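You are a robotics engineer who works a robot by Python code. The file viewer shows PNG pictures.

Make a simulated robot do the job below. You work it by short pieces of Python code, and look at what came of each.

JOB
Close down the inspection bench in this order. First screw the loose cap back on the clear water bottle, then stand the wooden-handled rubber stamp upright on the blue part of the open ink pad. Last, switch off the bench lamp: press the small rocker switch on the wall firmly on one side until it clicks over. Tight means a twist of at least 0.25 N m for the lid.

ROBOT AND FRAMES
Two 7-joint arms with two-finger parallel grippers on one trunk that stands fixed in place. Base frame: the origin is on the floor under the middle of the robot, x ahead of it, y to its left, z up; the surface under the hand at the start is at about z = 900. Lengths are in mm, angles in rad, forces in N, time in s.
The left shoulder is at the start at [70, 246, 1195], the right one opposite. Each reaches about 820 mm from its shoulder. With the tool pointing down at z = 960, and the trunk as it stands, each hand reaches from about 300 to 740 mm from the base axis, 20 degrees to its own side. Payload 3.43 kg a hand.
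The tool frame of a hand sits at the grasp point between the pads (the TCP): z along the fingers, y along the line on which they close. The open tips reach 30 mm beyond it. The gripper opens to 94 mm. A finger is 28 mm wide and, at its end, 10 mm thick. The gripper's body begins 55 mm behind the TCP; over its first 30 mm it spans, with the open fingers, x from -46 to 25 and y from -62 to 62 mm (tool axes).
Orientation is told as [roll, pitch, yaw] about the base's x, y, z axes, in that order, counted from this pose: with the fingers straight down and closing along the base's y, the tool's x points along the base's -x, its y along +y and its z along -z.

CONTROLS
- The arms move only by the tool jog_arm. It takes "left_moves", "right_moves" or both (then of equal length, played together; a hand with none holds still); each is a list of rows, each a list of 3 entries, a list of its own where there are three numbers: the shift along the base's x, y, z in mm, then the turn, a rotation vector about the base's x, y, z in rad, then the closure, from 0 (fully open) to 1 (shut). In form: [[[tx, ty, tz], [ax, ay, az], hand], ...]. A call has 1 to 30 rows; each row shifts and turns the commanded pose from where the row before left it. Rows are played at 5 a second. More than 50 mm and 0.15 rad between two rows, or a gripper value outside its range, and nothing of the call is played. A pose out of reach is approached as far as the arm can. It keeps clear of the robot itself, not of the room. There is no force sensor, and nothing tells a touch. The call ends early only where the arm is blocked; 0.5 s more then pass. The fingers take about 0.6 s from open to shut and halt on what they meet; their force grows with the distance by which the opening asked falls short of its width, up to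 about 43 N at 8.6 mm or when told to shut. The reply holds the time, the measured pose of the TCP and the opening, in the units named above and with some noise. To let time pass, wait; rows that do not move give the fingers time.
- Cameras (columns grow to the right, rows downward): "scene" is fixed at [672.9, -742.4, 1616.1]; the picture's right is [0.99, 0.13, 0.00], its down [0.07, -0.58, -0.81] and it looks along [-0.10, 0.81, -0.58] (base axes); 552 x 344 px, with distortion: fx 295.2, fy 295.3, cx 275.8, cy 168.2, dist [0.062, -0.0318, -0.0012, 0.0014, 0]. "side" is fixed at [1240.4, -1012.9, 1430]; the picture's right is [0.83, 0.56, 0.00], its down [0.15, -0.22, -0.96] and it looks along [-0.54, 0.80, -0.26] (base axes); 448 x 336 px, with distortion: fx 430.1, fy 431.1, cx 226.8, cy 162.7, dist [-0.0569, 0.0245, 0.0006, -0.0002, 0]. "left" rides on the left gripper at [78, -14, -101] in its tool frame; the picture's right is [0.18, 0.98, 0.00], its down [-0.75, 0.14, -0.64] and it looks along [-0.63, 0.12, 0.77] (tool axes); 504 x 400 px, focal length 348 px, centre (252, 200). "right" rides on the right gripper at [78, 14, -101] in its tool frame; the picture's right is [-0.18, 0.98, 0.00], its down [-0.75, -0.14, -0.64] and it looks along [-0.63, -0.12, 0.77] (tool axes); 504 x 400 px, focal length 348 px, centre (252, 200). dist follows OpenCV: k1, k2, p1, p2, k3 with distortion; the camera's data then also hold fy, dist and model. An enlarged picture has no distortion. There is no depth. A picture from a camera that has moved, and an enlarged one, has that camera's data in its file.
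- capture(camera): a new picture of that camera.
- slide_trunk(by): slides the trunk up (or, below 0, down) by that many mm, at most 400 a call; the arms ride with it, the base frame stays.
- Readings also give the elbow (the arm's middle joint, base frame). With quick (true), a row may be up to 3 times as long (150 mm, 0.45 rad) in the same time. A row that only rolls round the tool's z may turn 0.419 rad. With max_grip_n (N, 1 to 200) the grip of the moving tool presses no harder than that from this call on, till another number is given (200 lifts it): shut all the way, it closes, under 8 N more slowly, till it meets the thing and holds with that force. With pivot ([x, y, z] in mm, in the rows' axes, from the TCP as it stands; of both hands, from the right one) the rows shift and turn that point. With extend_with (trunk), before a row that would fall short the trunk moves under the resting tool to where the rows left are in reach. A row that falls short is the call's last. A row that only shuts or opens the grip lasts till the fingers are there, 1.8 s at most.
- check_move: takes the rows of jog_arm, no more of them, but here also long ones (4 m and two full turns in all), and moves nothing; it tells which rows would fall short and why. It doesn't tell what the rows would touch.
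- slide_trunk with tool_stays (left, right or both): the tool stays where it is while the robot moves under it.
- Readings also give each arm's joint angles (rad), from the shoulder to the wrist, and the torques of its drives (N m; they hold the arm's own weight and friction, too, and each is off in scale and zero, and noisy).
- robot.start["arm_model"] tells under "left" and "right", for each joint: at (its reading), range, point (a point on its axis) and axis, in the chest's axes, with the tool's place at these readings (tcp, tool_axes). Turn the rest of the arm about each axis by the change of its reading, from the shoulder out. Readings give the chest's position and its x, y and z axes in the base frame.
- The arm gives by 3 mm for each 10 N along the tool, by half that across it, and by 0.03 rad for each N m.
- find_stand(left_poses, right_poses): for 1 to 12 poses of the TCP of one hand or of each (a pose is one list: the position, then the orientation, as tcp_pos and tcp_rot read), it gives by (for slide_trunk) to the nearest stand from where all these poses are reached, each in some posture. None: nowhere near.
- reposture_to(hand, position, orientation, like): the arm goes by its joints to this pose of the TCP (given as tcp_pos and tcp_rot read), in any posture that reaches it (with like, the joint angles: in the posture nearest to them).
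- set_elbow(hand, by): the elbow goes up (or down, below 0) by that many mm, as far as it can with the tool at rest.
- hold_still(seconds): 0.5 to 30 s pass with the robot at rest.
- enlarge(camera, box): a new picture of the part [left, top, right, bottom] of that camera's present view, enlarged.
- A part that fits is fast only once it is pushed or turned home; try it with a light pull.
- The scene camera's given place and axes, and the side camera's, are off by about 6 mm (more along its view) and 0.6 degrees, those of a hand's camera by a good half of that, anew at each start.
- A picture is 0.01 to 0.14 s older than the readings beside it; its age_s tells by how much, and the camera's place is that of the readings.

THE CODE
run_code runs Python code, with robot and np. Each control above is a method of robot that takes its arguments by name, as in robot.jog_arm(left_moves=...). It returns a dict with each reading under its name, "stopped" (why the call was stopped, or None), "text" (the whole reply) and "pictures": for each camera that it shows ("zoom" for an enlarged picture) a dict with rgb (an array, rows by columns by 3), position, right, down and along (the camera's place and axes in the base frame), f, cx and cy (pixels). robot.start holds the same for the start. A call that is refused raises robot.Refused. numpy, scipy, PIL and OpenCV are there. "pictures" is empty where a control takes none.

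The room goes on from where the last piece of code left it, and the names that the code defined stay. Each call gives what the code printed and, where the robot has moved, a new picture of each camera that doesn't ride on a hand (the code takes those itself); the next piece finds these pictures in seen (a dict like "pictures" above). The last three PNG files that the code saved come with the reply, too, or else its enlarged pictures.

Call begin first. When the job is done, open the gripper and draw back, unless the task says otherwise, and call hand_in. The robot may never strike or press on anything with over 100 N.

Request:
begin()

```text
The code runs in /workdir/runs/start0.
t: 0.0
left_tcp_pos: [552.3, 241.0, 1281.3]
left_tcp_rot: [0.0, 0.0, 0.001]
left_opening: 94.0
left_joint angles: [2.705, 0.091, 0.147, 1.155, 0.468, -1.901, 0.707]
left_joint torques: [20.35, 0.33, 1.59, -9.55, -0.03, -0.04, -0.03]
left_elbow: [218.3, 268.8, 1442.8]
right_tcp_pos: [514.7, -282.4, 1320.3]
right_tcp_rot: [0.0, -0.003, 0.0]
right_opening: 94.0
right_joint angles: [2.834, 0.211, 0.169, 1.216, 2.217, 2.021, 2.55]
right_joint torques: [12.8, -2.46, 1.32, -7.4, -0.1, 0.08, -0.01]
right_elbow: [184.4, -299.6, 1457.9]
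trunk travel left (down, up): [-775.0, 65.0]
chest position: [-0.3, 1.9, 1194.9]
chest axes: [[1.0, 0.0, -0.0001], [0.0, 1.0, 0.0], [0.0001, 0.0, 1.0]]
at 0 s; pictures: scene, side
```

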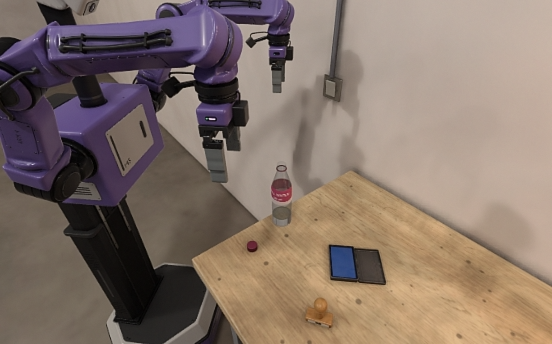

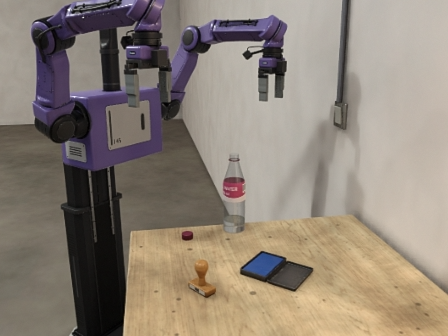

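```python
import json
from PIL import Image
print(robot.start.keys())
print(robot.start['arm_model'])
def sv(p,name,scale=1):
    im=Image.fromarray(p['rgb'])
    if scale!=1: im=im.resize((int(im.width*scale),int(im.height*scale)),Image.LANCZOS)
    im.save(name)
L=robot.capture(camera='left'); R=robot.capture(camera='right')
print(L['text'])
print({k:v for k,v in L['pictures']['left'].items() if k!='rgb'})
sv(L['pictures']['left'],'l.png',2); sv(R['pictures']['right'],'r.png',2)
print({k:v for k,v in robot.start['pictures']['scene'].items() if k!='rgb'})
```

```text
dict_keys(['stopped', 'text', 't', 'left_tcp_pos', 'left_tcp_rot', 'left_opening', 'left_joint angles', 'left_joint torques', 'left_elbow', 'right_tcp_pos', 'right_tcp_rot', 'right_opening', 'right_joint angles', 'right_joint torques', 'right_elbow', 'trunk travel left (down, up)', 'chest position', 'chest axes', 'pictures', 'arm_model'])
{'left': {'at': [2.70613, 0.09041, 0.14608, 1.15558, 0.46792, -1.90119, 0.70738], 'range': [[-1.15192, 2.96706], [-0.40143, 2.56563], [-2.56563, 2.56563], [0.03491, 2.51327], [-2.86234, 2.86234], [-2.86234, 2.86234], [-3.00197, 3.00197]], 'point': [[69.8, 177.1, 0.1], [69.8, 246.3, 0.1], [106.3, 254.1, 78.5], [218.2, 268.2, 249.5], [325.3, 262.1, 278.2], [551.7, 240.2, 276.7], [551.7, 240.2, 221.7]], 'axis': [[0.0, -1.0, 0.0], [-0.9067, 0.0, 0.4217], [-0.42, -0.0904, -0.903], [0.0943, 0.9853, -0.1425], [-0.9953, 0.0962, 0.0066], [-0.5628, -0.6582, 0.5], [-0.0003, 0.0, 1.0]], 'slides': [False, False, False, False, False, False, False], 'tcp': [551.8, 240.2, 86.7], 'tool_axes': [[-1.0, 0.0, -0.0003], [0.0, 1.0, 0.0], [0.0003, 0.0, -1.0]]}, 'right': {'at': [2.83476, 0.21118, 0.16965, 1.2158, 2.21709, 2.02161, 2.5508], 'range': [[-1.15192, 2.96706], [-0.40143, 2.56563], [-2.56563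, 2.56563], [0.03491, 2.51327], [-2.86234, 2.86234], [-2.86234, 2.86234], [-3.00197, 3.00197]], 'point': [[69.8, -177.1, 0.1], [69.8, -246.3, 0.1], [95.5, -264.5, 81.0], [183.5, -302.1, 262.2], [288.2, -300.8, 299.0], [514.2, -282.2, 316.5], [514.3, -282.2, 261.5]], 'axis': [[0.0, -1.0, 0.0], [0.9533, 0.0, -0.3019], [0.2952, -0.2097, 0.9322], [-0.0986, 0.9637, 0.248], [0.9937, 0.082, 0.0767], [0.4826, 0.7191, -0.4999], [0.0002, 0.0002, -1.0]], 'slides': [False, False, False, False, False, False, False], 'tcp': [514.3, -282.1, 126.5], 'tool_axes': [[-1.0, 0.0002, -0.0002], [0.0002, 1.0, 0.0002], [0.0002, 0.0002, -1.0]]}}
taken
{'position': array([ 474.6,  227.1, 1381.3]), 'right': array([-0.1845,  0.9828,  0.0015]), 'down': array([0.7539, 0.1405, 0.6418]), 'along': array([ 0.6307,  0.1196, -0.7668]), 'f': 348.0, 'cx': 252.0, 'cy': 200.0, 'age_s': 0.101}
{'position': array([ 672.9, -742.4, 1616.1]), 'right': array([0.9918, 0.128 , 0.    ]), 'down': array([ 0.0745, -0.5773, -0.8131]), 'along': array([-0.1041,  0.8064, -0.5821]), 'f': 295.2, 'cx': 275.8, 'cy': 168.2, 'fy': 295.3, 'dist': array([ 0.062 , -0.0318, -0.0012,  0.0014,  0.    ]), 'model': 'radial', 'age_s': 0.107}
at 0 s; pictures: l.png, r.png
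```

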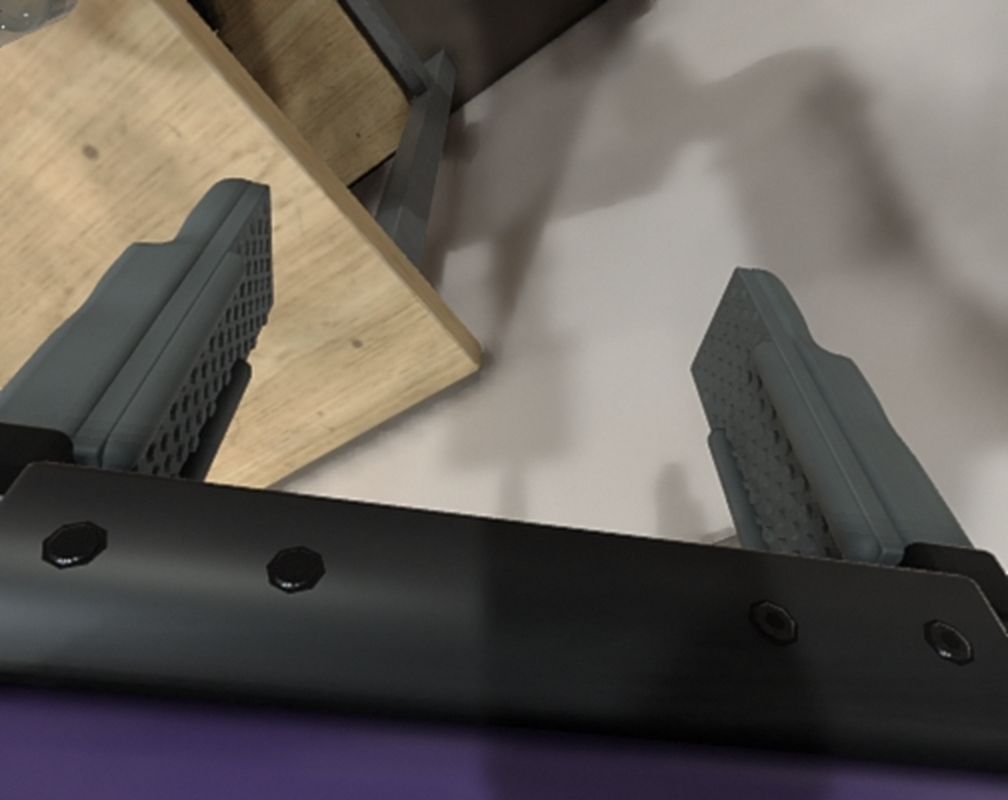

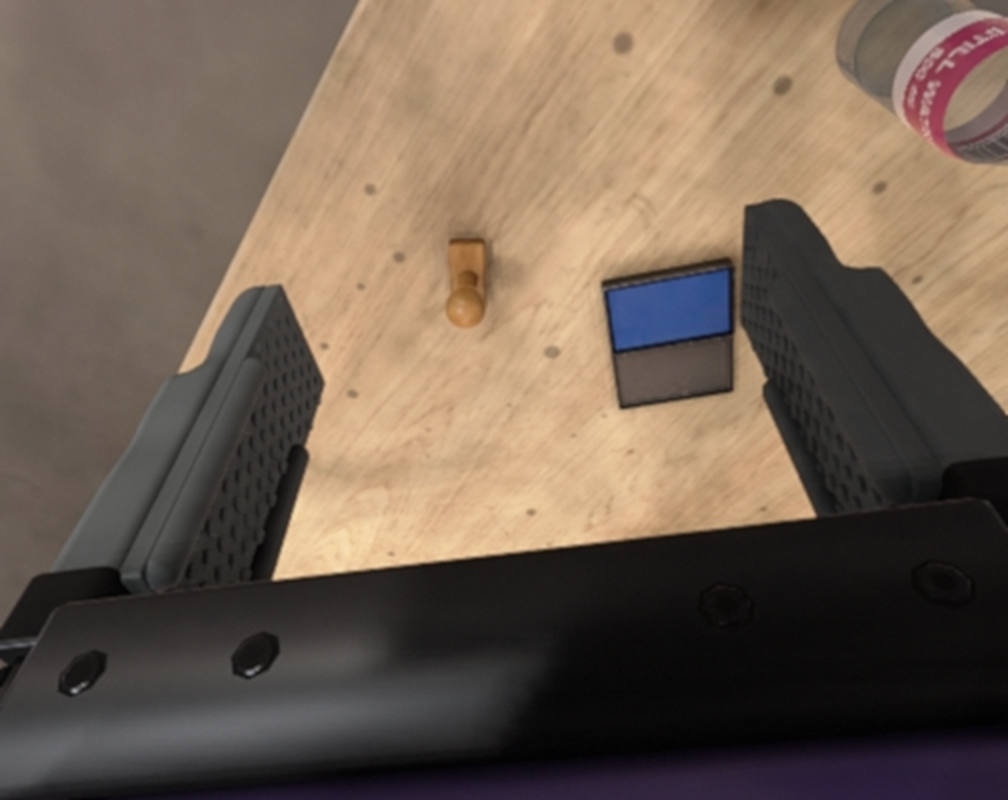

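```python
import cv2
from scipy.spatial.transform import Rotation as Rot
def ray(p,u,v):
    if 'dist' in p and p['dist'] is not None and np.any(p['dist']):
        K=np.array([[p['f'],0,p['cx']],[0,p.get('fy',p['f']),p['cy']],[0,0,1]])
        x,y=cv2.undistortPoints(np.array([[[u,v]]],float),K,np.array(p['dist'],float))[0,0]
    else:
        x=(u-p['cx'])/p['f']; y=(v-p['cy'])/p.get('fy',p['f'])
    d=np.array(p['along'])+x*np.array(p['right'])+y*np.array(p['down'])
    return np.array(p['position'],float),d/np.linalg.norm(d)
def onz(p,u,v,z):
    o,d=ray(p,u,v); return o+d*(z-o[2])/d[2]
def tri(*obs):
    A=np.zeros((3,3));b=np.zeros(3);rs=[]
    for p,u,v in obs:
        o,d=ray(p,u,v);M=np.eye(3)-np.outer(d,d);A+=M;b+=M@o;rs.append((o,M))
    X=np.linalg.solve(A,b)
    return X,[round(float(np.linalg.norm(M@(X-o))),1) for o,M in rs]
def proj(p,X):
    d=np.array(X,float)-p['position'];z=d@p['along'];x=d@p['right']/z;y=d@p['down']/z
    if 'dist' in p and p['dist'] is not None:
        k1,k2,p1,p2,k3=p['dist'];r2=x*x+y*y;s=1+k1*r2+k2*r2*r2
        x,y=x*s+2*p1*x*y+p2*(r2+2*x*x),y*s+p1*(r2+2*y*y)+2*p2*x*y
    return np.array([p['cx']+p['f']*x,p['cy']+p.get('fy',p['f'])*y])
def zoom(cam,box,name=None):
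    r=robot.enlarge(camera=cam,box=box);p=r['pictures']['zoom']
    if name: sv(p,name)
    return p
z1=zoom('scene',[230,150,330,260],'z1.png')
z2=zoom('side',[165,140,275,250],'z2.png')
z3=zoom('scene',[305,60,360,115],'z3.png')
for z in (z1,z2,z3): print(z['rgb'].shape,{k:v for k,v in z.items() if k!='rgb'})
```

```text
(347, 552, 3) {'position': array([ 672.9, -742.4, 1616.1]), 'right': array([0.9918, 0.128 , 0.    ]), 'down': array([ 0.0745, -0.5773, -0.8131]), 'along': array([-0.1041,  0.8064, -0.5821]), 'f': 934.3, 'cx': 262.8, 'cy': 57.3, 'age_s': 0.107}
(333, 448, 3) {'position': array([ 1240.4, -1012.9,  1430. ]), 'right': array([0.8258, 0.5639, 0.    ]), 'down': array([ 0.1488, -0.2179, -0.9645]), 'along': array([-0.5439,  0.7965, -0.2639]), 'f': 1300.6, 'cx': 244.6, 'cy': 68.5, 'age_s': 0.112}
(347, 552, 3) {'position': array([ 672.9, -742.4, 1616.1]), 'right': array([0.9918, 0.128 , 0.    ]), 'down': array([ 0.0745, -0.5773, -0.8131]), 'along': array([-0.1041,  0.8064, -0.5821]), 'f': 1881.0, 'cx': -81.9, 'cy': 682.4, 'age_s': 0.107}
at 0 s; pictures: z1.png, z2.png, z3.png
```

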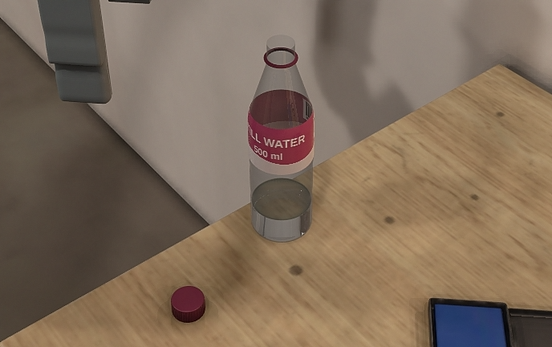

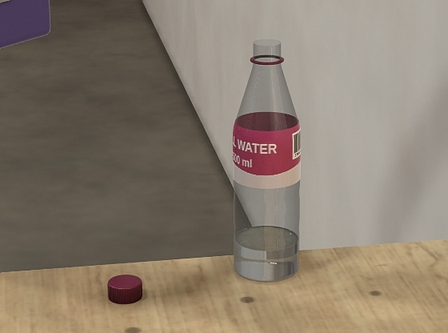

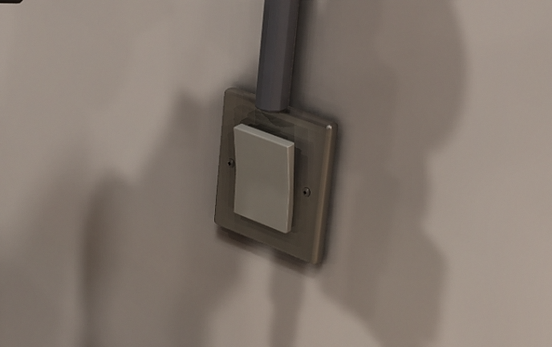

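```python
print('neck top',tri((z1,281,41),(z2,267,42)))
print('ring',tri((z1,281,58),(z2,267,60)))
print('cap top',tri((z1,188,298),(z2,125,282)))
print('bottle base',tri((z1,281.5,224),(z2,266.5,270)))
z4=zoom('side',[315,90,365,140],'z4.png')
z5=zoom('scene',[295,235,395,335],'z5.png')
z6=zoom('side',[180,235,320,305],'z6.png')
```

```text
neck top (array([ 601.28714286,  -44.41953599, 1135.47378659]), [3.2, 3.2])
ring (array([ 602.05163558,  -46.28522815, 1118.44638034]), [3.8, 3.8])
cap top (array([ 531.47820185, -174.19875862,  926.81539045]), [4.0, 4.0])
bottle base (array([606.32703579, -53.57321957, 912.28810081]), [4.6, 4.6])
at 0 s; pictures: z4.png, z5.png, z6.png
```

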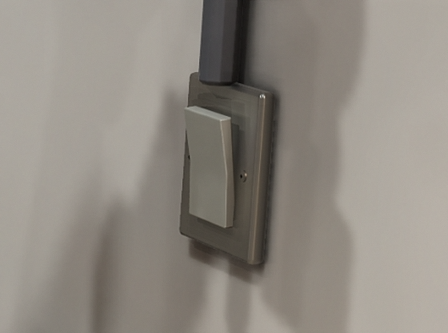

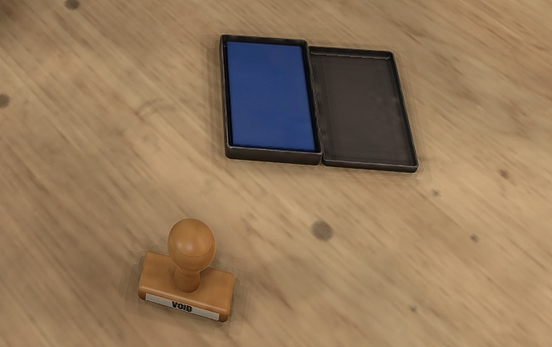

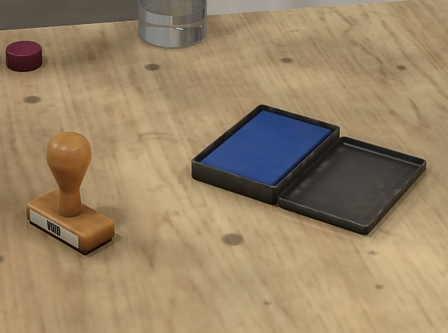

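```python
R0=R['pictures']['right']; L0=L['pictures']['left']
S0=robot.start['pictures']['scene']; D0=robot.start['pictures']['side']
print('knot',tri((z5,322,231),(z6,232,239)), tri((z5,322,231),(z6,232,239),(R0,552/2,352/2)))
print('knot2',tri((z1,296,270),(z2,247,299)), tri((z1,296,270),(z2,247,299),(R0,783/2,85/2)))
print('stamp knob',tri((z5,191,243),(z6,68,153)),tri((z5,191,243),(z6,68,153),(R0,464/2,306/2)))
for n,a,b,c in [('blue far-left',(226,41),(263,110),(729,268)),('blue far-right',(301,46),(334,128),(730,333)),('blue near-right',(315,151),(273,185),(616,349)),('blue near-left',(232,146),(198,162),(608,290))]:
    print(n,tri((z5,*a),(z6,*b)),tri((z5,*a),(z6,*b),(R0,c[0]/2,c[1]/2)))
print('rocker TL',tri((z3,234,127),(z4,185,109)))
print('rocker TR',tri((z3,289,146),(z4,220,120)))
print('rocker BR',tri((z3,287,233),(z4,225,227)))
print('rocker BL',tri((z3,234,212),(z4,190,213)))
print('plate TL',tri((z3,225,89),(z4,190,73)))
print('plate TR',tri((z3,333,124),(z4,264,93)))
print('plate BR',tri((z3,316,264),(z4,254,264)))
print('plate BL',tri((z3,214,224),(z4,180,233)))
print('table corner far',tri((S0,352,171),(D0,354,215)),tri((S0,352,171),(D0,354,215),(L0,479/2,368/2)))
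print('table corner near',tri((S0,193,259),(D0,131,232)))
```

```text
knot (array([ 824.24566845, -306.60329012,  914.06904603]), [1.6, 1.6]) (array([ 820.20468593, -295.07622367,  901.67254634]), [7.7, 5.2, 5.4])
knot2 (array([ 626.91380013, -115.39451776,  912.59950214]), [3.4, 3.4]) (array([ 619.2616115 , -100.91750106,  900.95840335]), [7.8, 5.7, 4.8])
stamp knob (array([ 726.94939457, -361.67041183,  973.15457945]), [2.3, 2.3]) (array([ 721.0907741 , -352.08362101,  961.94657714]), [7.3, 5.7, 5.6])
blue far-left (array([ 758.65815602, -151.22242194,  924.9215285 ]), [2.4, 2.4]) (array([ 753.60721924, -138.38174243,  913.80520193]), [7.1, 5.3, 5.0])
blue far-right (array([ 820.23000361, -149.75640977,  926.6677192 ]), [2.6, 2.6]) (array([ 816.69423526, -137.41005584,  916.38677087]), [6.8, 5.1, 4.4])
blue near-right (array([ 822.8098927 , -249.22104522,  926.4892923 ]), [2.3, 2.3]) (array([ 818.61989603, -237.01922016,  914.39055559]), [7.6, 5.6, 5.5])
blue near-left (array([ 761.25593121, -252.22097145,  926.31911749]), [2.8, 2.8]) (array([ 755.98226812, -239.17940625,  913.83423292]), [8.1, 5.9, 5.3])
rocker TL (array([ 719.99279418,  396.03750051, 1228.29246243]), [2.3, 2.3])
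rocker TR (array([ 751.39731129,  361.58437743, 1229.64282583]), [1.7, 1.7])
rocker BR (array([ 756.65726021,  364.05482745, 1175.53639282]), [2.2, 2.2])
rocker BL (array([ 725.40646287,  398.05660141, 1174.3245825 ]), [2.6, 2.6])
plate TL (array([ 713.20217446,  418.28237848, 1243.93603063]), [2.3, 2.3])
plate TR (array([ 774.58189178,  356.27325478, 1245.49162684]), [1.6, 1.6])
plate BR (array([ 775.56141425,  356.10382648, 1159.97625898]), [2.2, 2.2])
plate BL (array([ 714.57565979,  414.17195531, 1159.93628186]), [3.0, 3.0])
table corner far (array([856.88020611, 264.30665249, 907.34665495]), [3.2, 3.2]) (array([852.25821492, 276.54929223, 897.42313681]), [5.6, 7.6, 9.3])
table corner near (array([ 371.23597408, -234.20559513,  912.2769302 ]), [4.0, 4.0])
at 0 s; pictures: none, as the robot has not moved
```

```python
RREF=np.diag([-1.,1.,-1.])
def rpy2R(r): return Rot.from_euler('xyz',r).as_matrix()@RREF
def R2rpy(Rm): return Rot.from_matrix(Rm@RREF.T).as_euler('xyz')
def Rz(a): return Rot.from_rotvec([0,0,a]).as_matrix()
st=dict(robot.start)
cmd={h:[np.array(st[h+'_tcp_pos'],float),rpy2R(st[h+'_tcp_rot']),0.0] for h in ('left','right')}
def upd(r):
    for k,v in r.items():
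        if k not in('pictures',): st[k]=v
    return r
def show(h):
    print(h,'t',st['t'],'pos',st[h+'_tcp_pos'],'rot',st[h+'_tcp_rot'],'open',st[h+'_opening'],'| cmd',np.round(cmd[h][0],1),np.round(R2rpy(cmd[h][1]),3),'\n   q',st[h+'_joint angles'],'tau',st[h+'_joint torques'],'elbow',st[h+'_elbow'],'stopped',st.get('stopped'))
def sync(h):
    cmd[h][0]=np.array(st[h+'_tcp_pos'],float);cmd[h][1]=rpy2R(st[h+'_tcp_rot'])
def mkrows(h,pos=None,Rm=None,g=None,rv=None,mm=35,rad=0.12,n=None):
    p0,R0_,g0=cmd[h]
    dp=np.zeros(3) if pos is None else np.array(pos,float)-p0
    if rv is None: rv=np.zeros(3) if Rm is None else Rot.from_matrix(Rm@R0_.T).as_rotvec()
    rv=np.array(rv,float)
    if g is None: g=g0
    if n is None: n=max(1,int(np.ceil(max(np.linalg.norm(dp)/mm,np.linalg.norm(rv)/rad))))
    return [[(dp/n).tolist(),(rv/n).tolist(),float(g)] for i in range(n)]
def play(h,rows,**kw):
    r=None
    for i in range(0,len(rows),30):
        ch=rows[i:i+30]
        r=upd(robot.jog_arm(**{h+'_moves':ch},**kw))
        for dp,rv,g in ch:
            cmd[h][0]=cmd[h][0]+np.array(dp);cmd[h][1]=Rot.from_rotvec(rv).as_matrix()@cmd[h][1];cmd[h][2]=g
        if r['stopped']:
            print('STOPPED',r['stopped'],r['text']); sync(h); raise RuntimeError('stopped')
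    return r
def go(h,pos=None,Rm=None,g=None,rv=None,mm=35,rad=0.12,n=None,**kw):
    return play(h,mkrows(h,pos,Rm,g,rv,mm,rad,n),**kw)
def chk(h,pos=None,Rm=None,rv=None,n=10):
    r=robot.check_move(**{h+'_moves':mkrows(h,pos,Rm,None,rv,n=n)});print(r['text']);return r
views={}
def cap(cam,key=None,name=None,scale=2):
    r=robot.capture(camera=cam);p=r['pictures'][cam]
    if cam in('left','right'):
        p['tcp']=np.array(st[cam+'_tcp_pos'],float);p['R']=rpy2R(st[cam+'_tcp_rot']);p['cam']=cam
    if key: views[key]=p
    if name: sv(p,name,scale)
    return p
views['R0']=R0;R0['tcp']=cmd['right'][0].copy();R0['R']=cmd['right'][1].copy();R0['cam']='right'
go('right',[500,-170,1230],rpy2R([0,0,0]));robot.hold_still(seconds=0.5);show('right')
cap('right','r1','a.png')
go('right',[480,-170,1060]);upd(robot.hold_still(seconds=0.5));show('right')
cap('right','r2','b.png')
```

```text
right t 1.6 pos [502.5, -170.6, 1232.1] rot [-0.001, -0.003, 0.0] open 94.0 | cmd [ 500. -170. 1230.] [0. 0. 0.] 
   q [2.833, 0.131, 0.34, 1.525, 2.424, 1.637, 2.99] tau [12.96, 0.8, 1.59, -7.07, 0.0, -0.06, -0.01] elbow [183.9, -274.1, 1461.6] stopped None
right t 4.2 pos [486.4, -174.4, 1079.5] rot [0.0, 0.005, 0.007] open 94.0 | cmd [ 480. -170. 1060.] [0. 0. 0.] 
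   q [2.751, -0.059, 0.164, 1.829, 2.841, 1.08, 3.023] tau [13.26, 2.11, -0.42, -6.18, -0.07, 0.03, -0.01] elbow [208.1, -224.3, 1450.5] stopped None
at 4 s; pictures: scene, side, a.png, b.png
```

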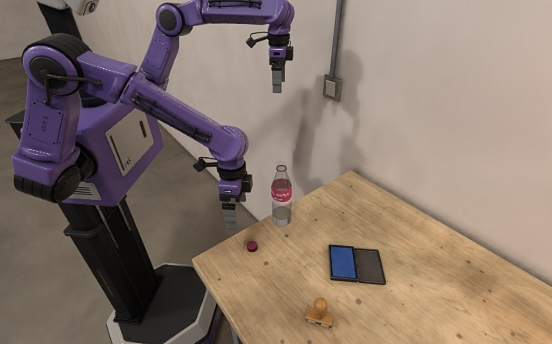

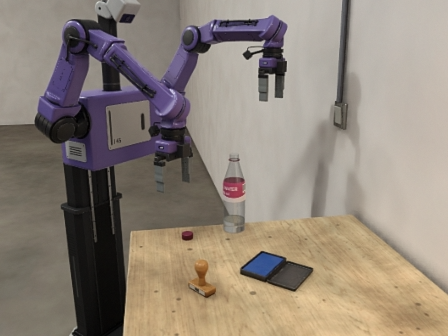

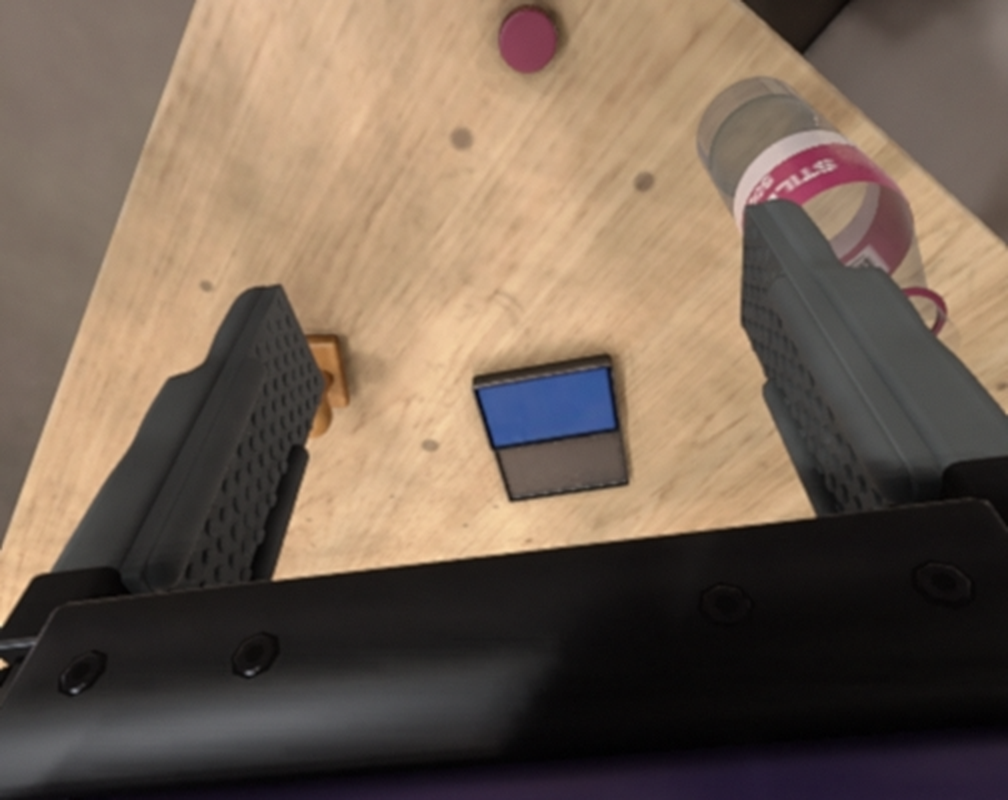

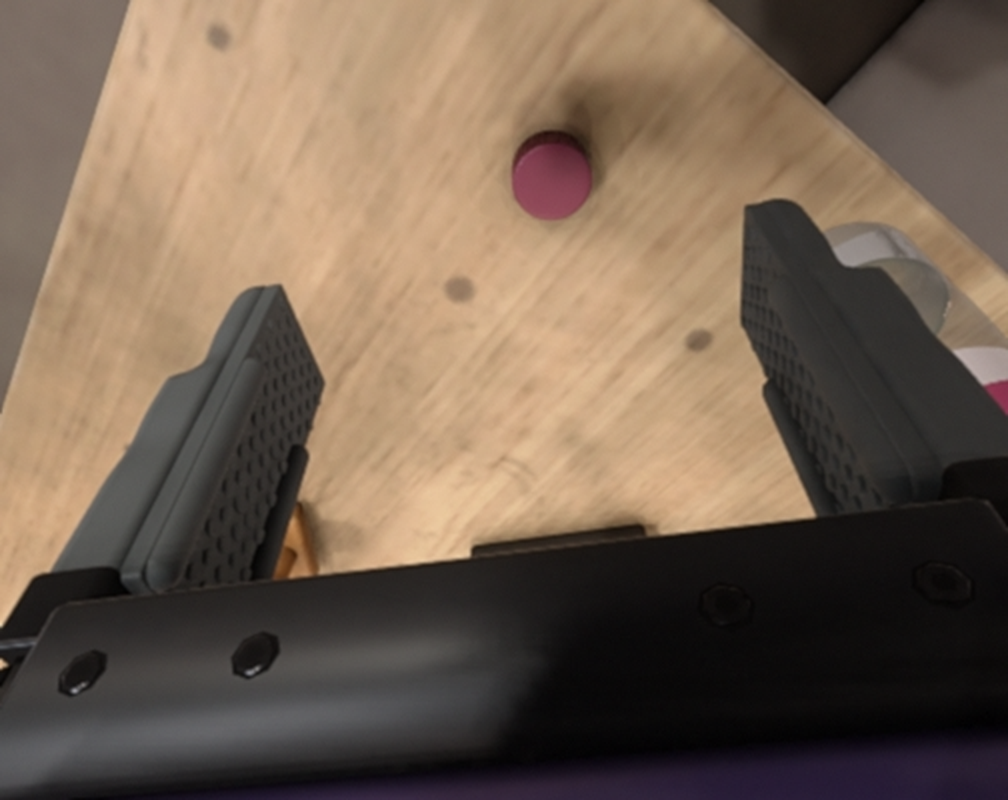

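```python
print(st['text'])
AM=robot.start['arm_model']
def fk(h,q,chest=None,full=False):
    m=AM[h];Rm=np.eye(3);t=np.zeros(3);pts=[]
    for i in range(7):
        a=np.array(m['axis'][i]);a=a/np.linalg.norm(a);p=np.array(m['point'][i])
        pts.append(Rm@p+t)
        Ri=Rot.from_rotvec(a*(q[i]-m['at'][i])).as_matrix();ti=p-Ri@p
        t=Rm@ti+t;Rm=Rm@Ri
    c=np.array(st['chest position'] if chest is None else chest,float)
    P=Rm@np.array(m['tcp'])+t+c;Rt=Rm@np.array(m['tool_axes']).T
    if full: return P,Rt,np.array(pts)+c
    return P,Rt
print(fk('right',st['right_joint angles']))
from scipy.optimize import least_squares
def ik(h,P,Rm,q0,chest=None,w=0.5,margin=0.03):
    rg=np.array(AM[h]['range']);q0=np.clip(q0,rg[:,0]+margin+1e-3,rg[:,1]-margin-1e-3)
    def f(q):
        p,r=fk(h,q,chest);return np.r_[p-P,300*Rot.from_matrix(r@Rm.T).as_rotvec(),w*(q-q0)]
    s=least_squares(f,q0,bounds=(rg[:,0]+margin,rg[:,1]-margin),max_nfev=60)
    return s.x,np.linalg.norm(s.fun[:6])
def allik(h,P,Rm,chest=None,n=25,seed=0):
    rg=np.array(AM[h]['range']);rs=np.random.RandomState(seed);out=[]
    for i in range(n):
        q0=rs.uniform(rg[:,0],rg[:,1]);q0[:4]=[rs.uniform(1,2.9),rs.uniform(0,1),rs.uniform(-0.8,0.8),1.4]
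        q,e=ik(h,np.array(P,float),Rm,q0,chest)
        if e<1: out.append(q)
    return out
for P in ([525,-163,935],[598,-38,1140]):
  for dz in (0,-150):
    ch=np.array(st['chest position'])+[0,0,dz]
    print(P,dz)
    for q in sorted(allik('right',P,rpy2R([0,0,0]),ch,n=12),key=lambda q:q[5]): print('  ',np.round(q,2),np.round(fk('right',q,ch,True)[2][3]))
```

```text
t: 4.2
left_tcp_pos: [552.4, 241.0, 1281.2]
left_tcp_rot: [0.0, 0.0, 0.001]
left_opening: 94.0
left_joint angles: [2.705, 0.091, 0.147, 1.155, 0.468, -1.901, 0.707]
left_joint torques: [20.71, 0.22, 1.47, -9.81, 0.02, -0.04, 0.02]
left_elbow: [217.9, 267.9, 1443.6]
right_tcp_pos: [486.4, -174.4, 1079.5]
right_tcp_rot: [0.0, 0.005, 0.007]
right_opening: 94.0
right_joint angles: [2.751, -0.059, 0.164, 1.829, 2.841, 1.08, 3.023]
right_joint torques: [13.26, 2.11, -0.42, -6.18, -0.07, 0.03, -0.01]
right_elbow: [208.1, -224.3, 1450.5]
trunk travel left (down, up): [-775.0, 65.0]
chest position: [-0.4, 1.9, 1195.2]
chest axes: [[1.0, 0.0, -0.0001], [0.0, 1.0, 0.0], [0.0001, 0.0, 1.0]]
(array([ 484.66953877, -171.75038301, 1081.65351667]), array([[-9.99963420e-01, -7.11337745e-03, -4.75807568e-03],
       [-7.11416352e-03,  9.99974725e-01,  1.39934786e-04],
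       [ 4.75691981e-03,  1.73739199e-04, -9.99988711e-01]]))
[525, -163, 935] 0
   [ 2.03  0.49  0.75  1.65 -0.82 -1.18  1.18] [ 316. -364. 1294.]
   [ 2.08  0.45  0.68  1.65 -0.76 -1.12  1.13] [ 316. -353. 1306.]
   [ 2.1   0.42  0.65  1.65 -0.73 -1.09  1.11] [ 316. -347. 1312.]
   [ 2.16  0.34  0.55  1.65 -0.63 -1.01  1.02] [ 315. -327. 1328.]
   [ 2.2   0.27  0.47  1.65 -0.53 -0.94  0.94] [ 313. -310. 1340.]
   [ 2.21  0.25  0.45  1.65 -0.49 -0.92  0.9 ] [ 313. -303. 1344.]
   [ 2.33 -0.37 -0.07  1.65  0.7  -0.83  0.07] [ 286. -141. 1360.]
   [ 2.31 -0.05  0.19  1.65  0.03 -0.78  0.5 ] [ 303. -226. 1368.]
   [ 2.01  0.52  0.79  1.65  1.63  1.21 -2.6 ] [ 316. -369. 1288.]
[525, -163, 935] -150
   [ 2.3   0.54  0.84  1.64 -0.51 -1.53  1.23] [ 277. -375. 1203.]
   [ 2.31  0.53  0.82  1.64 -0.5  -1.51  1.21] [ 275. -372. 1207.]
   [ 2.32  0.52  0.81  1.64 -0.49 -1.5   1.2 ] [ 275. -370. 1209.]
   [ 2.49  0.33  0.54  1.64 -0.27 -1.31  0.97] [ 259. -324. 1251.]
   [ 2.49  0.33  0.53  1.64 -0.26 -1.31  0.96] [ 259. -323. 1252.]
   [ 2.65 -0.37 -0.08  1.64  0.76 -1.23  0.23] [ 223. -141. 1270.]
   [ 2.62  0.02  0.24  1.64  0.16 -1.17  0.61] [ 239. -243. 1282.]
   [ 2.27  0.56  0.88  1.64  1.69  1.56 -2.8 ] [ 278. -379. 1196.]
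[598, -38, 1140] 0
   [ 2.11  0.06  1.    0.94 -0.26 -1.83  1.28] [ 328. -237. 1330.]
   [ 2.14  0.04  0.92  0.94 -0.19 -1.79  1.23] [ 323. -231. 1337.]
   [ 2.17  0.01  0.84  0.94 -0.12 -1.76  1.19] [ 319. -224. 1343.]
   [ 2.19 -0.    0.81  0.94 -0.1  -1.75  1.17] [ 318. -222. 1346.]
   [ 2.2  -0.02  0.78  0.94 -0.07 -1.74  1.15] [ 316. -219. 1348.]
   [ 2.21 -0.03  0.74  0.94 -0.03 -1.72  1.13] [ 314. -215. 1351.]
   [ 2.36 -0.37  0.08  0.94  0.7  -1.65  0.78] [ 279. -137. 1366.]
   [ 2.33 -0.21  0.37  0.94  0.36 -1.64  0.92] [ 293. -173. 1367.]
   [ 2.36 -0.33  0.16  0.94  2.77  1.64  2.97] [ 283. -147. 1368.]
[598, -38, 1140] -150
at 4 s; pictures: none, as the robot has not moved
```

```python
sync('right')
r=go('right',[490,-200,1200],rpy2R([0,0,0.15]));show('right')
r=go('right',[500,-350,1260],rpy2R([0,0,0.15]));show('right');print(r['text'][-300:])
q,e=ik('right',np.array([500,-350,1260.]),rpy2R([0,0,0]),np.array([2.6,0.2,0.4,1.3,-0.2,-1.8,0.9]));print(q,e)
r=upd(robot.reposture_to(hand='right',position=[500,-350,1260],orientation=[0,0,0],like=q.tolist()))
cmd['right'][0]=np.array([500,-350,1260.]);cmd['right'][1]=rpy2R([0,0,0]);show('right')
```

```text
right t 5.5 pos [486.9, -193.4, 1200.0] rot [0.0, 0.0, 0.15] open 94.0 | cmd [ 490. -200. 1200.] [0.   0.   0.15] 
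   q [2.906, 0.038, 0.175, 1.677, 2.635, 1.473, 2.752] tau [11.51, 0.08, 0.03, -7.67, -0.08, 0.09, 0.0] elbow [166.1, -250.0, 1470.1] stopped None
right t 7.1 pos [496.6, -347.0, 1259.1] rot [0.002, 0.002, 0.15] open 94.0 | cmd [ 500. -350. 1260.] [0.   0.   0.15] 
   q [2.909, 0.234, -0.052, 1.45, 2.391, 1.738, 2.377] tau [11.83, -4.67, 1.37, -7.06, -0.1, -0.02, 0.04] elbow [162.2, -313.5, 1463.5] stopped None
 -4.67, 1.37, -7.06, -0.1, -0.02, 0.04]
right_elbow: [162.2, -313.5, 1463.5]
right joints allow a turn about the tool's z of: [0.873, -5.585]
trunk travel left (down, up): [-775.0, 65.0]
chest position: [-0.3, 2.0, 1195.2]
chest axes: [[1.0, 0.0, -0.0002], [0.0, 1.0, -0.0001], [0.0002, 0.0001, 1.0]]
[ 2.84757021  0.57649129  0.3199875   1.42776981 -0.00737771 -1.91767055
  0.80367902] 0.0005568259527311691
right t 13.1 pos [499.7, -349.8, 1260.9] rot [0.001, -0.001, -0.001] open 94.0 | cmd [ 500. -350. 1260.] [0. 0. 0.] 
   q [2.857, 0.559, 0.302, 1.429, 0.01, -1.908, 0.791] tau [11.82, -6.42, 4.37, -6.62, -0.08, 0.12, -0.03] elbow [168.8, -393.0, 1423.7] stopped None
at 13 s; pictures: scene, side
```

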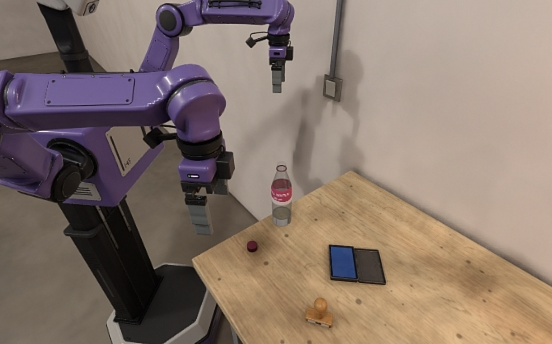

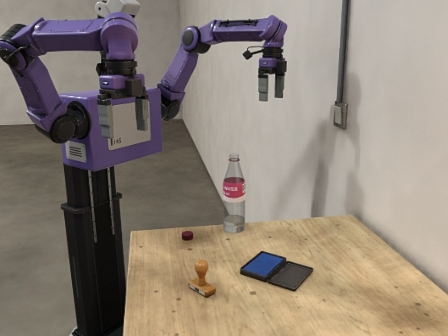

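```python
def settle(t=0.5): return upd(robot.hold_still(seconds=t))
def look(h,pos,rpy,key,**kw):
    go(h,pos,rpy2R(rpy),**kw);settle()
    e=np.linalg.norm(np.array(st[h+'_tcp_pos'])-cmd[h][0])
    if e>3: print('OFF',e);show(h);raise RuntimeError('short')
    return cap(h,key)
def sheet(keys,name,cols=2,scale=1.0):
    ims=[views[k]['rgb'] if isinstance(k,str) else k['rgb'] for k in keys]
    h=max(i.shape[0] for i in ims);w=max(i.shape[1] for i in ims);rows=(len(ims)+cols-1)//cols
    S=np.zeros((h*rows,w*cols,3),np.uint8)
    for i,im in enumerate(ims): S[(i//cols)*h:(i//cols)*h+im.shape[0],(i%cols)*w:(i%cols)*w+im.shape[1]]=im
    sv({'rgb':S},name,scale)
look('right',[480,-230,1200],[0,0,0],'v0')
look('right',[500,-40,1230],[0,0,0],'v1')
look('right',[530,-140,1220],[0,0,0.9],'v2')
look('right',[610,-150,1220],[0,0,1.7],'v3')
look('right',[680,-180,1220],[0,0,2.5],'v4')
show('right')
sheet(['v1','v2','v3','v4'],'a.png',scale=1.5)
```

```text
OFF 3.1591137997863217
right t 14.9 pos [477.9, -228.1, 1201.4] rot [0.001, 0.001, -0.001] open 94.0 | cmd [ 480. -230. 1200.] [0. 0. 0.] 
   q [2.85, 0.443, 0.415, 1.723, -0.052, -1.6, 0.929] tau [12.35, -2.1, 4.05, -7.08, -0.05, -0.03, 0.02] elbow [170.8, -360.6, 1441.0] stopped None
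Traceback (most recent call last):
  File "code8", line 14, in <module>
    look('right',[480,-230,1200],[0,0,0],'v0')
    ~~~~^^^^^^^^^^^^^^^^^^^^^^^^^^^^^^^^^^^^^^
  File "code8", line 6, in look
    if e>3: print('OFF',e);show(h);raise RuntimeError('short')
                                   ^^^^^^^^^^^^^^^^^^^^^^^^^^^
RuntimeError: short
at 15 s; pictures: scene, side
```

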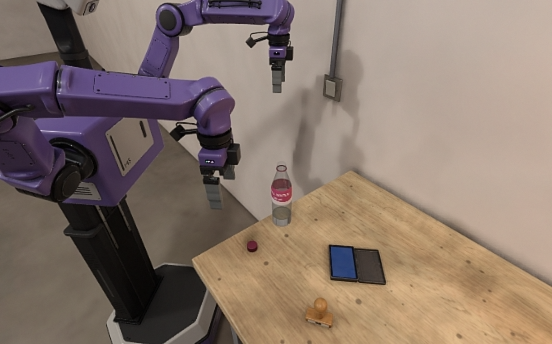

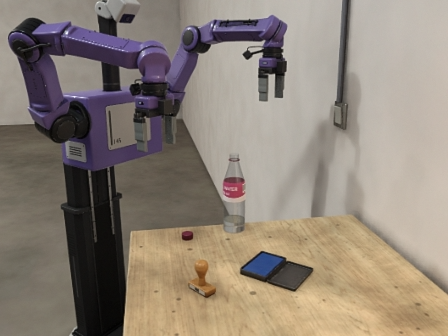

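```python
for i in range(4):
    settle(0.5);print(st['t'],st['right_tcp_pos'],st['right_tcp_rot'],st['chest position'])
for d in ([0,0,0],[2,-2,-1.4],[1,0,0],[1,0,0],[-1,0,0],[-1,0,0],[0,1,0],[0,-1,0],[0,0,1],[0,0,-1]):
    play('right',[[d,[0,0,0],0]]);a=st['right_tcp_pos'];settle();print(d,a,st['right_tcp_pos'],st['right_tcp_rot'])
```

```text
15.4 [478.1, -228.5, 1201.5] [0.003, 0.001, -0.001] [-0.4, -0.2, 1195.6]
15.9 [478.1, -228.6, 1201.5] [0.003, 0.001, -0.001] [-0.4, -0.3, 1195.6]
16.4 [478.1, -228.6, 1201.5] [0.003, 0.001, -0.001] [-0.4, -0.3, 1195.6]
17.0 [478.1, -228.5, 1201.5] [0.001, 0.001, -0.001] [-0.4, -0.2, 1195.6]
[0, 0, 0] [478.1, -228.5, 1201.5] [478.1, -228.5, 1201.5] [0.003, 0.001, -0.001]
[2, -2, -1.4] [480.1, -231.1, 1198.8] [479.8, -231.0, 1198.9] [0.003, 0.001, -0.001]
[1, 0, 0] [480.6, -230.5, 1199.1] [480.6, -230.4, 1199.0] [0.003, 0.001, -0.001]
[1, 0, 0] [481.3, -231.1, 1200.5] [481.3, -231.2, 1200.6] [0.003, 0.001, -0.001]
[-1, 0, 0] [481.8, -232.0, 1198.7] [481.7, -232.1, 1198.7] [0.003, 0.001, -0.001]
[-1, 0, 0] [481.7, -232.1, 1198.8] [481.8, -232.1, 1198.7] [0.003, 0.001, -0.001]
[0, 1, 0] [480.4, -231.2, 1198.7] [481.8, -230.0, 1198.5] [0.003, 0.001, -0.003]
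[0, -1, 0] [481.9, -230.1, 1198.5] [482.2, -231.0, 1198.2] [0.001, 0.001, -0.001]
[0, 0, 1] [482.1, -230.9, 1198.2] [482.1, -230.9, 1198.2] [0.003, 0.001, -0.001]
[0, 0, -1] [480.8, -231.0, 1197.4] [480.7, -231.1, 1197.2] [0.001, 0.001, -0.001]
at 27 s; pictures: scene, side
```

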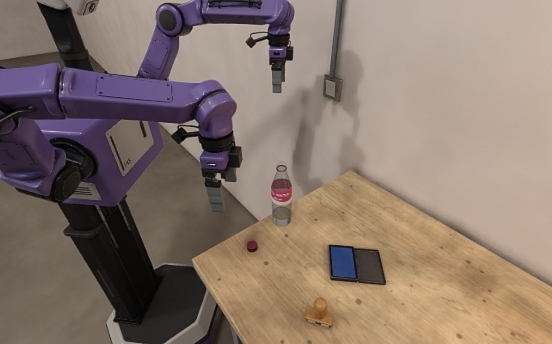

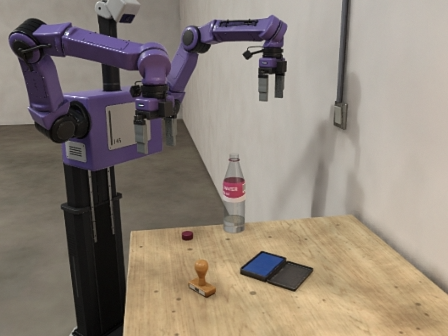

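```python
def look(h,pos,rpy,key,**kw):
    sync(h);go(h,pos,rpy2R(rpy),**kw);settle()
    e=np.linalg.norm(np.array(st[h+'_tcp_pos'])-cmd[h][0])
    if e>8: print('OFF',e);show(h);raise RuntimeError('short')
    return cap(h,key)
cap('right','v0')
look('right',[500,-40,1230],[0,0,0],'v1')
look('right',[530,-140,1220],[0,0,0.9],'v2')
look('right',[610,-150,1220],[0,0,1.7],'v3')
look('right',[680,-180,1220],[0,0,2.5],'v4')
show('right')
sheet(['v1','v2','v3','v4'],'a.png',scale=1.5)
```

```text
OFF 26.941789101691114
right t 36.1 pos [655.6, -168.9, 1217.3] rot [-0.003, 0.006, 2.227] open 94.0 | cmd [ 680. -180. 1220.] [0.  0.  2.5] 
   q [1.981, -0.01, 1.086, 0.239, -0.131, -2.356, -1.119] tau [20.96, 0.75, 1.4, -3.76, -0.09, 0.07, 0.0] elbow [340.9, -218.3, 1298.8] stopped None
Traceback (most recent call last):
  File "code10", line 11, in <module>
    look('right',[680,-180,1220],[0,0,2.5],'v4')
    ~~~~^^^^^^^^^^^^^^^^^^^^^^^^^^^^^^^^^^^^^^^^
  File "code10", line 5, in look
    if e>8: print('OFF',e);show(h);raise RuntimeError('short')
                                   ^^^^^^^^^^^^^^^^^^^^^^^^^^^
RuntimeError: short
at 36 s; pictures: scene, side
```

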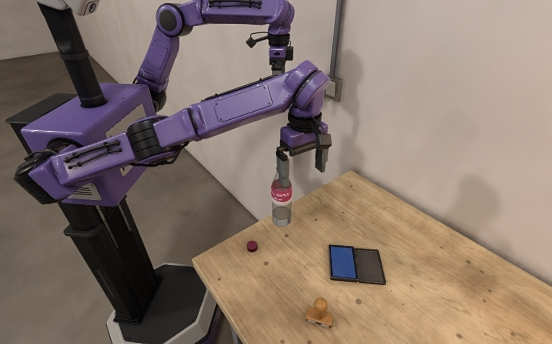

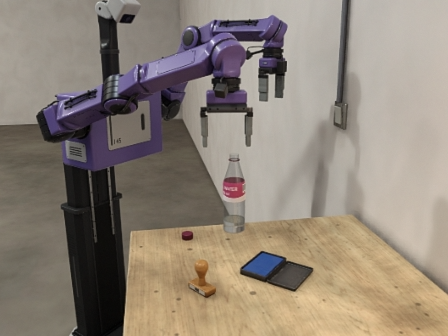

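```python
sync('right');cap('right','v4')
sheet(['v1','v2','v3','v4'],'a.png',scale=1.5)
```

```text
at 36 s; pictures: a.png
```

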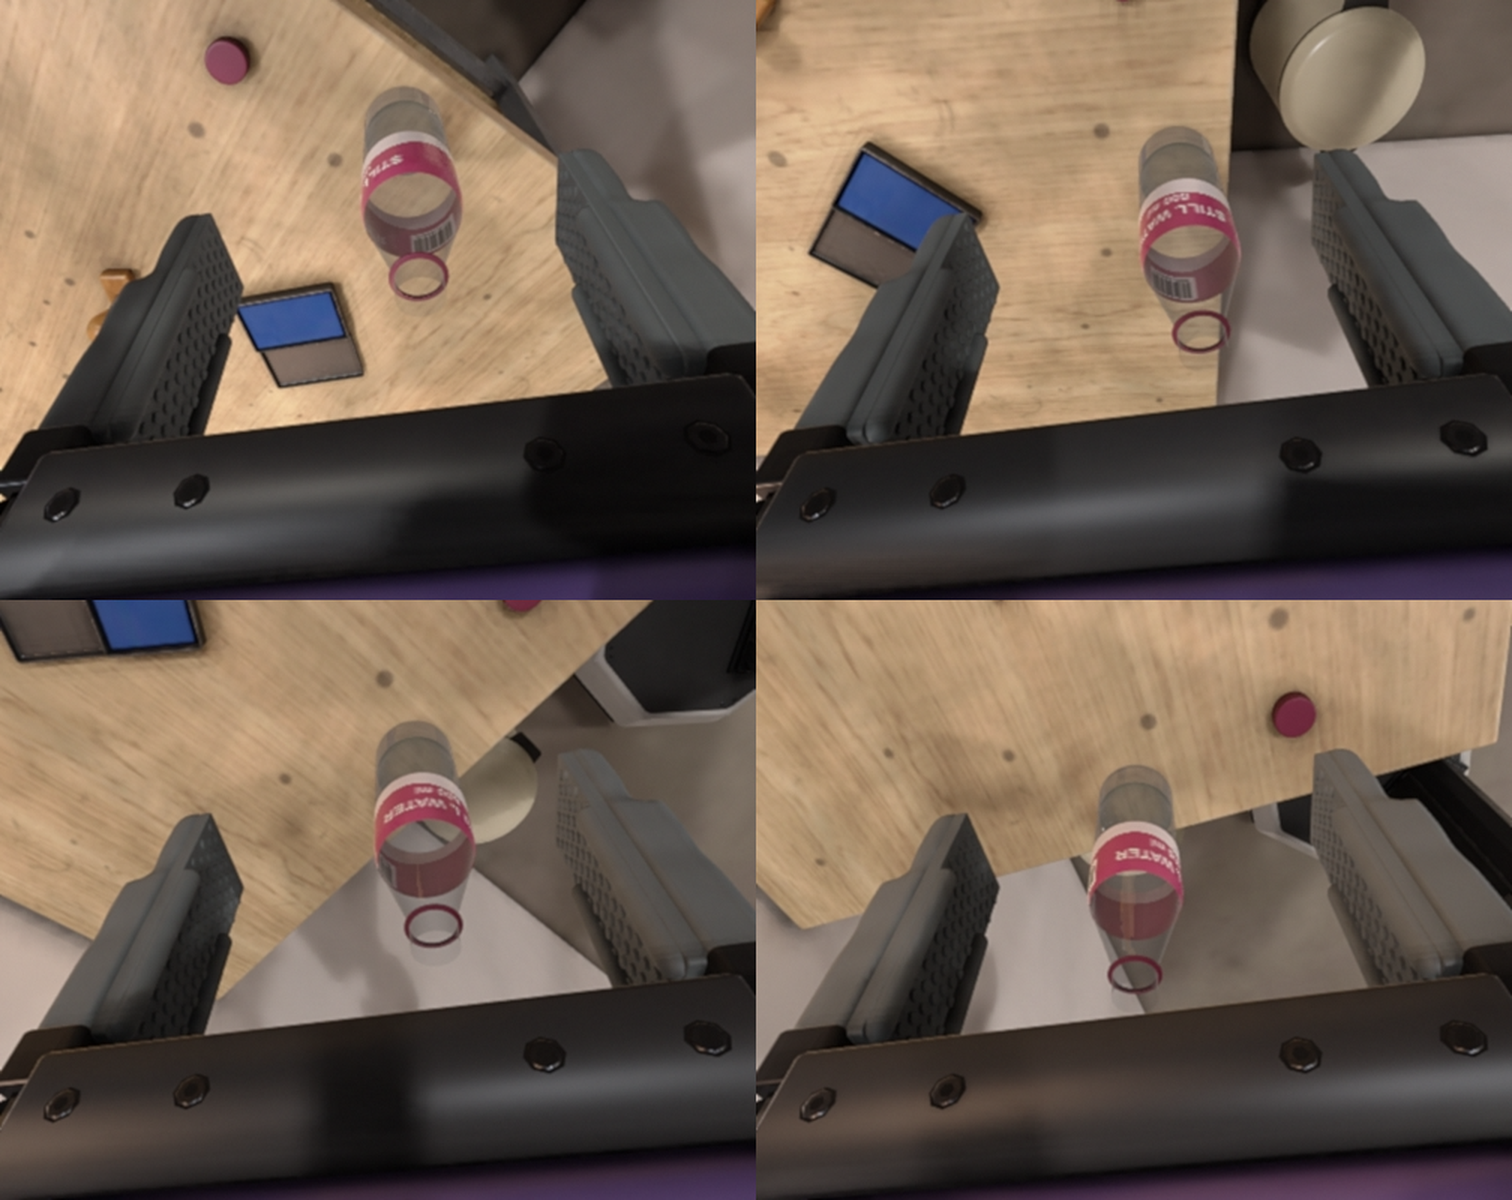

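```python
look('right',[560,-230,1200],[0,0,1.57],'v5')
look('right',[540,-240,1040],[0,0,1.57],'v6')
look('right',[470,-200,1020],[0,0,0.4],'v7')
look('right',[480,-130,1040],[0,0,-0.7],'v8')
show('right')
sheet(['v5','v6','v7','v8'],'a.png',scale=1.5)
```

```text
right t 46.8 pos [482.9, -129.3, 1041.1] rot [-0.003, -0.002, -0.7] open 94.0 | cmd [ 480. -130. 1040.] [ 0.   0.  -0.7] 
   q [2.56, 0.178, 0.463, 1.831, -0.225, -1.051, 1.627] tau [13.74, 1.31, 2.97, -5.49, -0.09, 0.06, 0.03] elbow [250.8, -284.0, 1420.9] stopped None
at 47 s; pictures: scene, side, a.png
```

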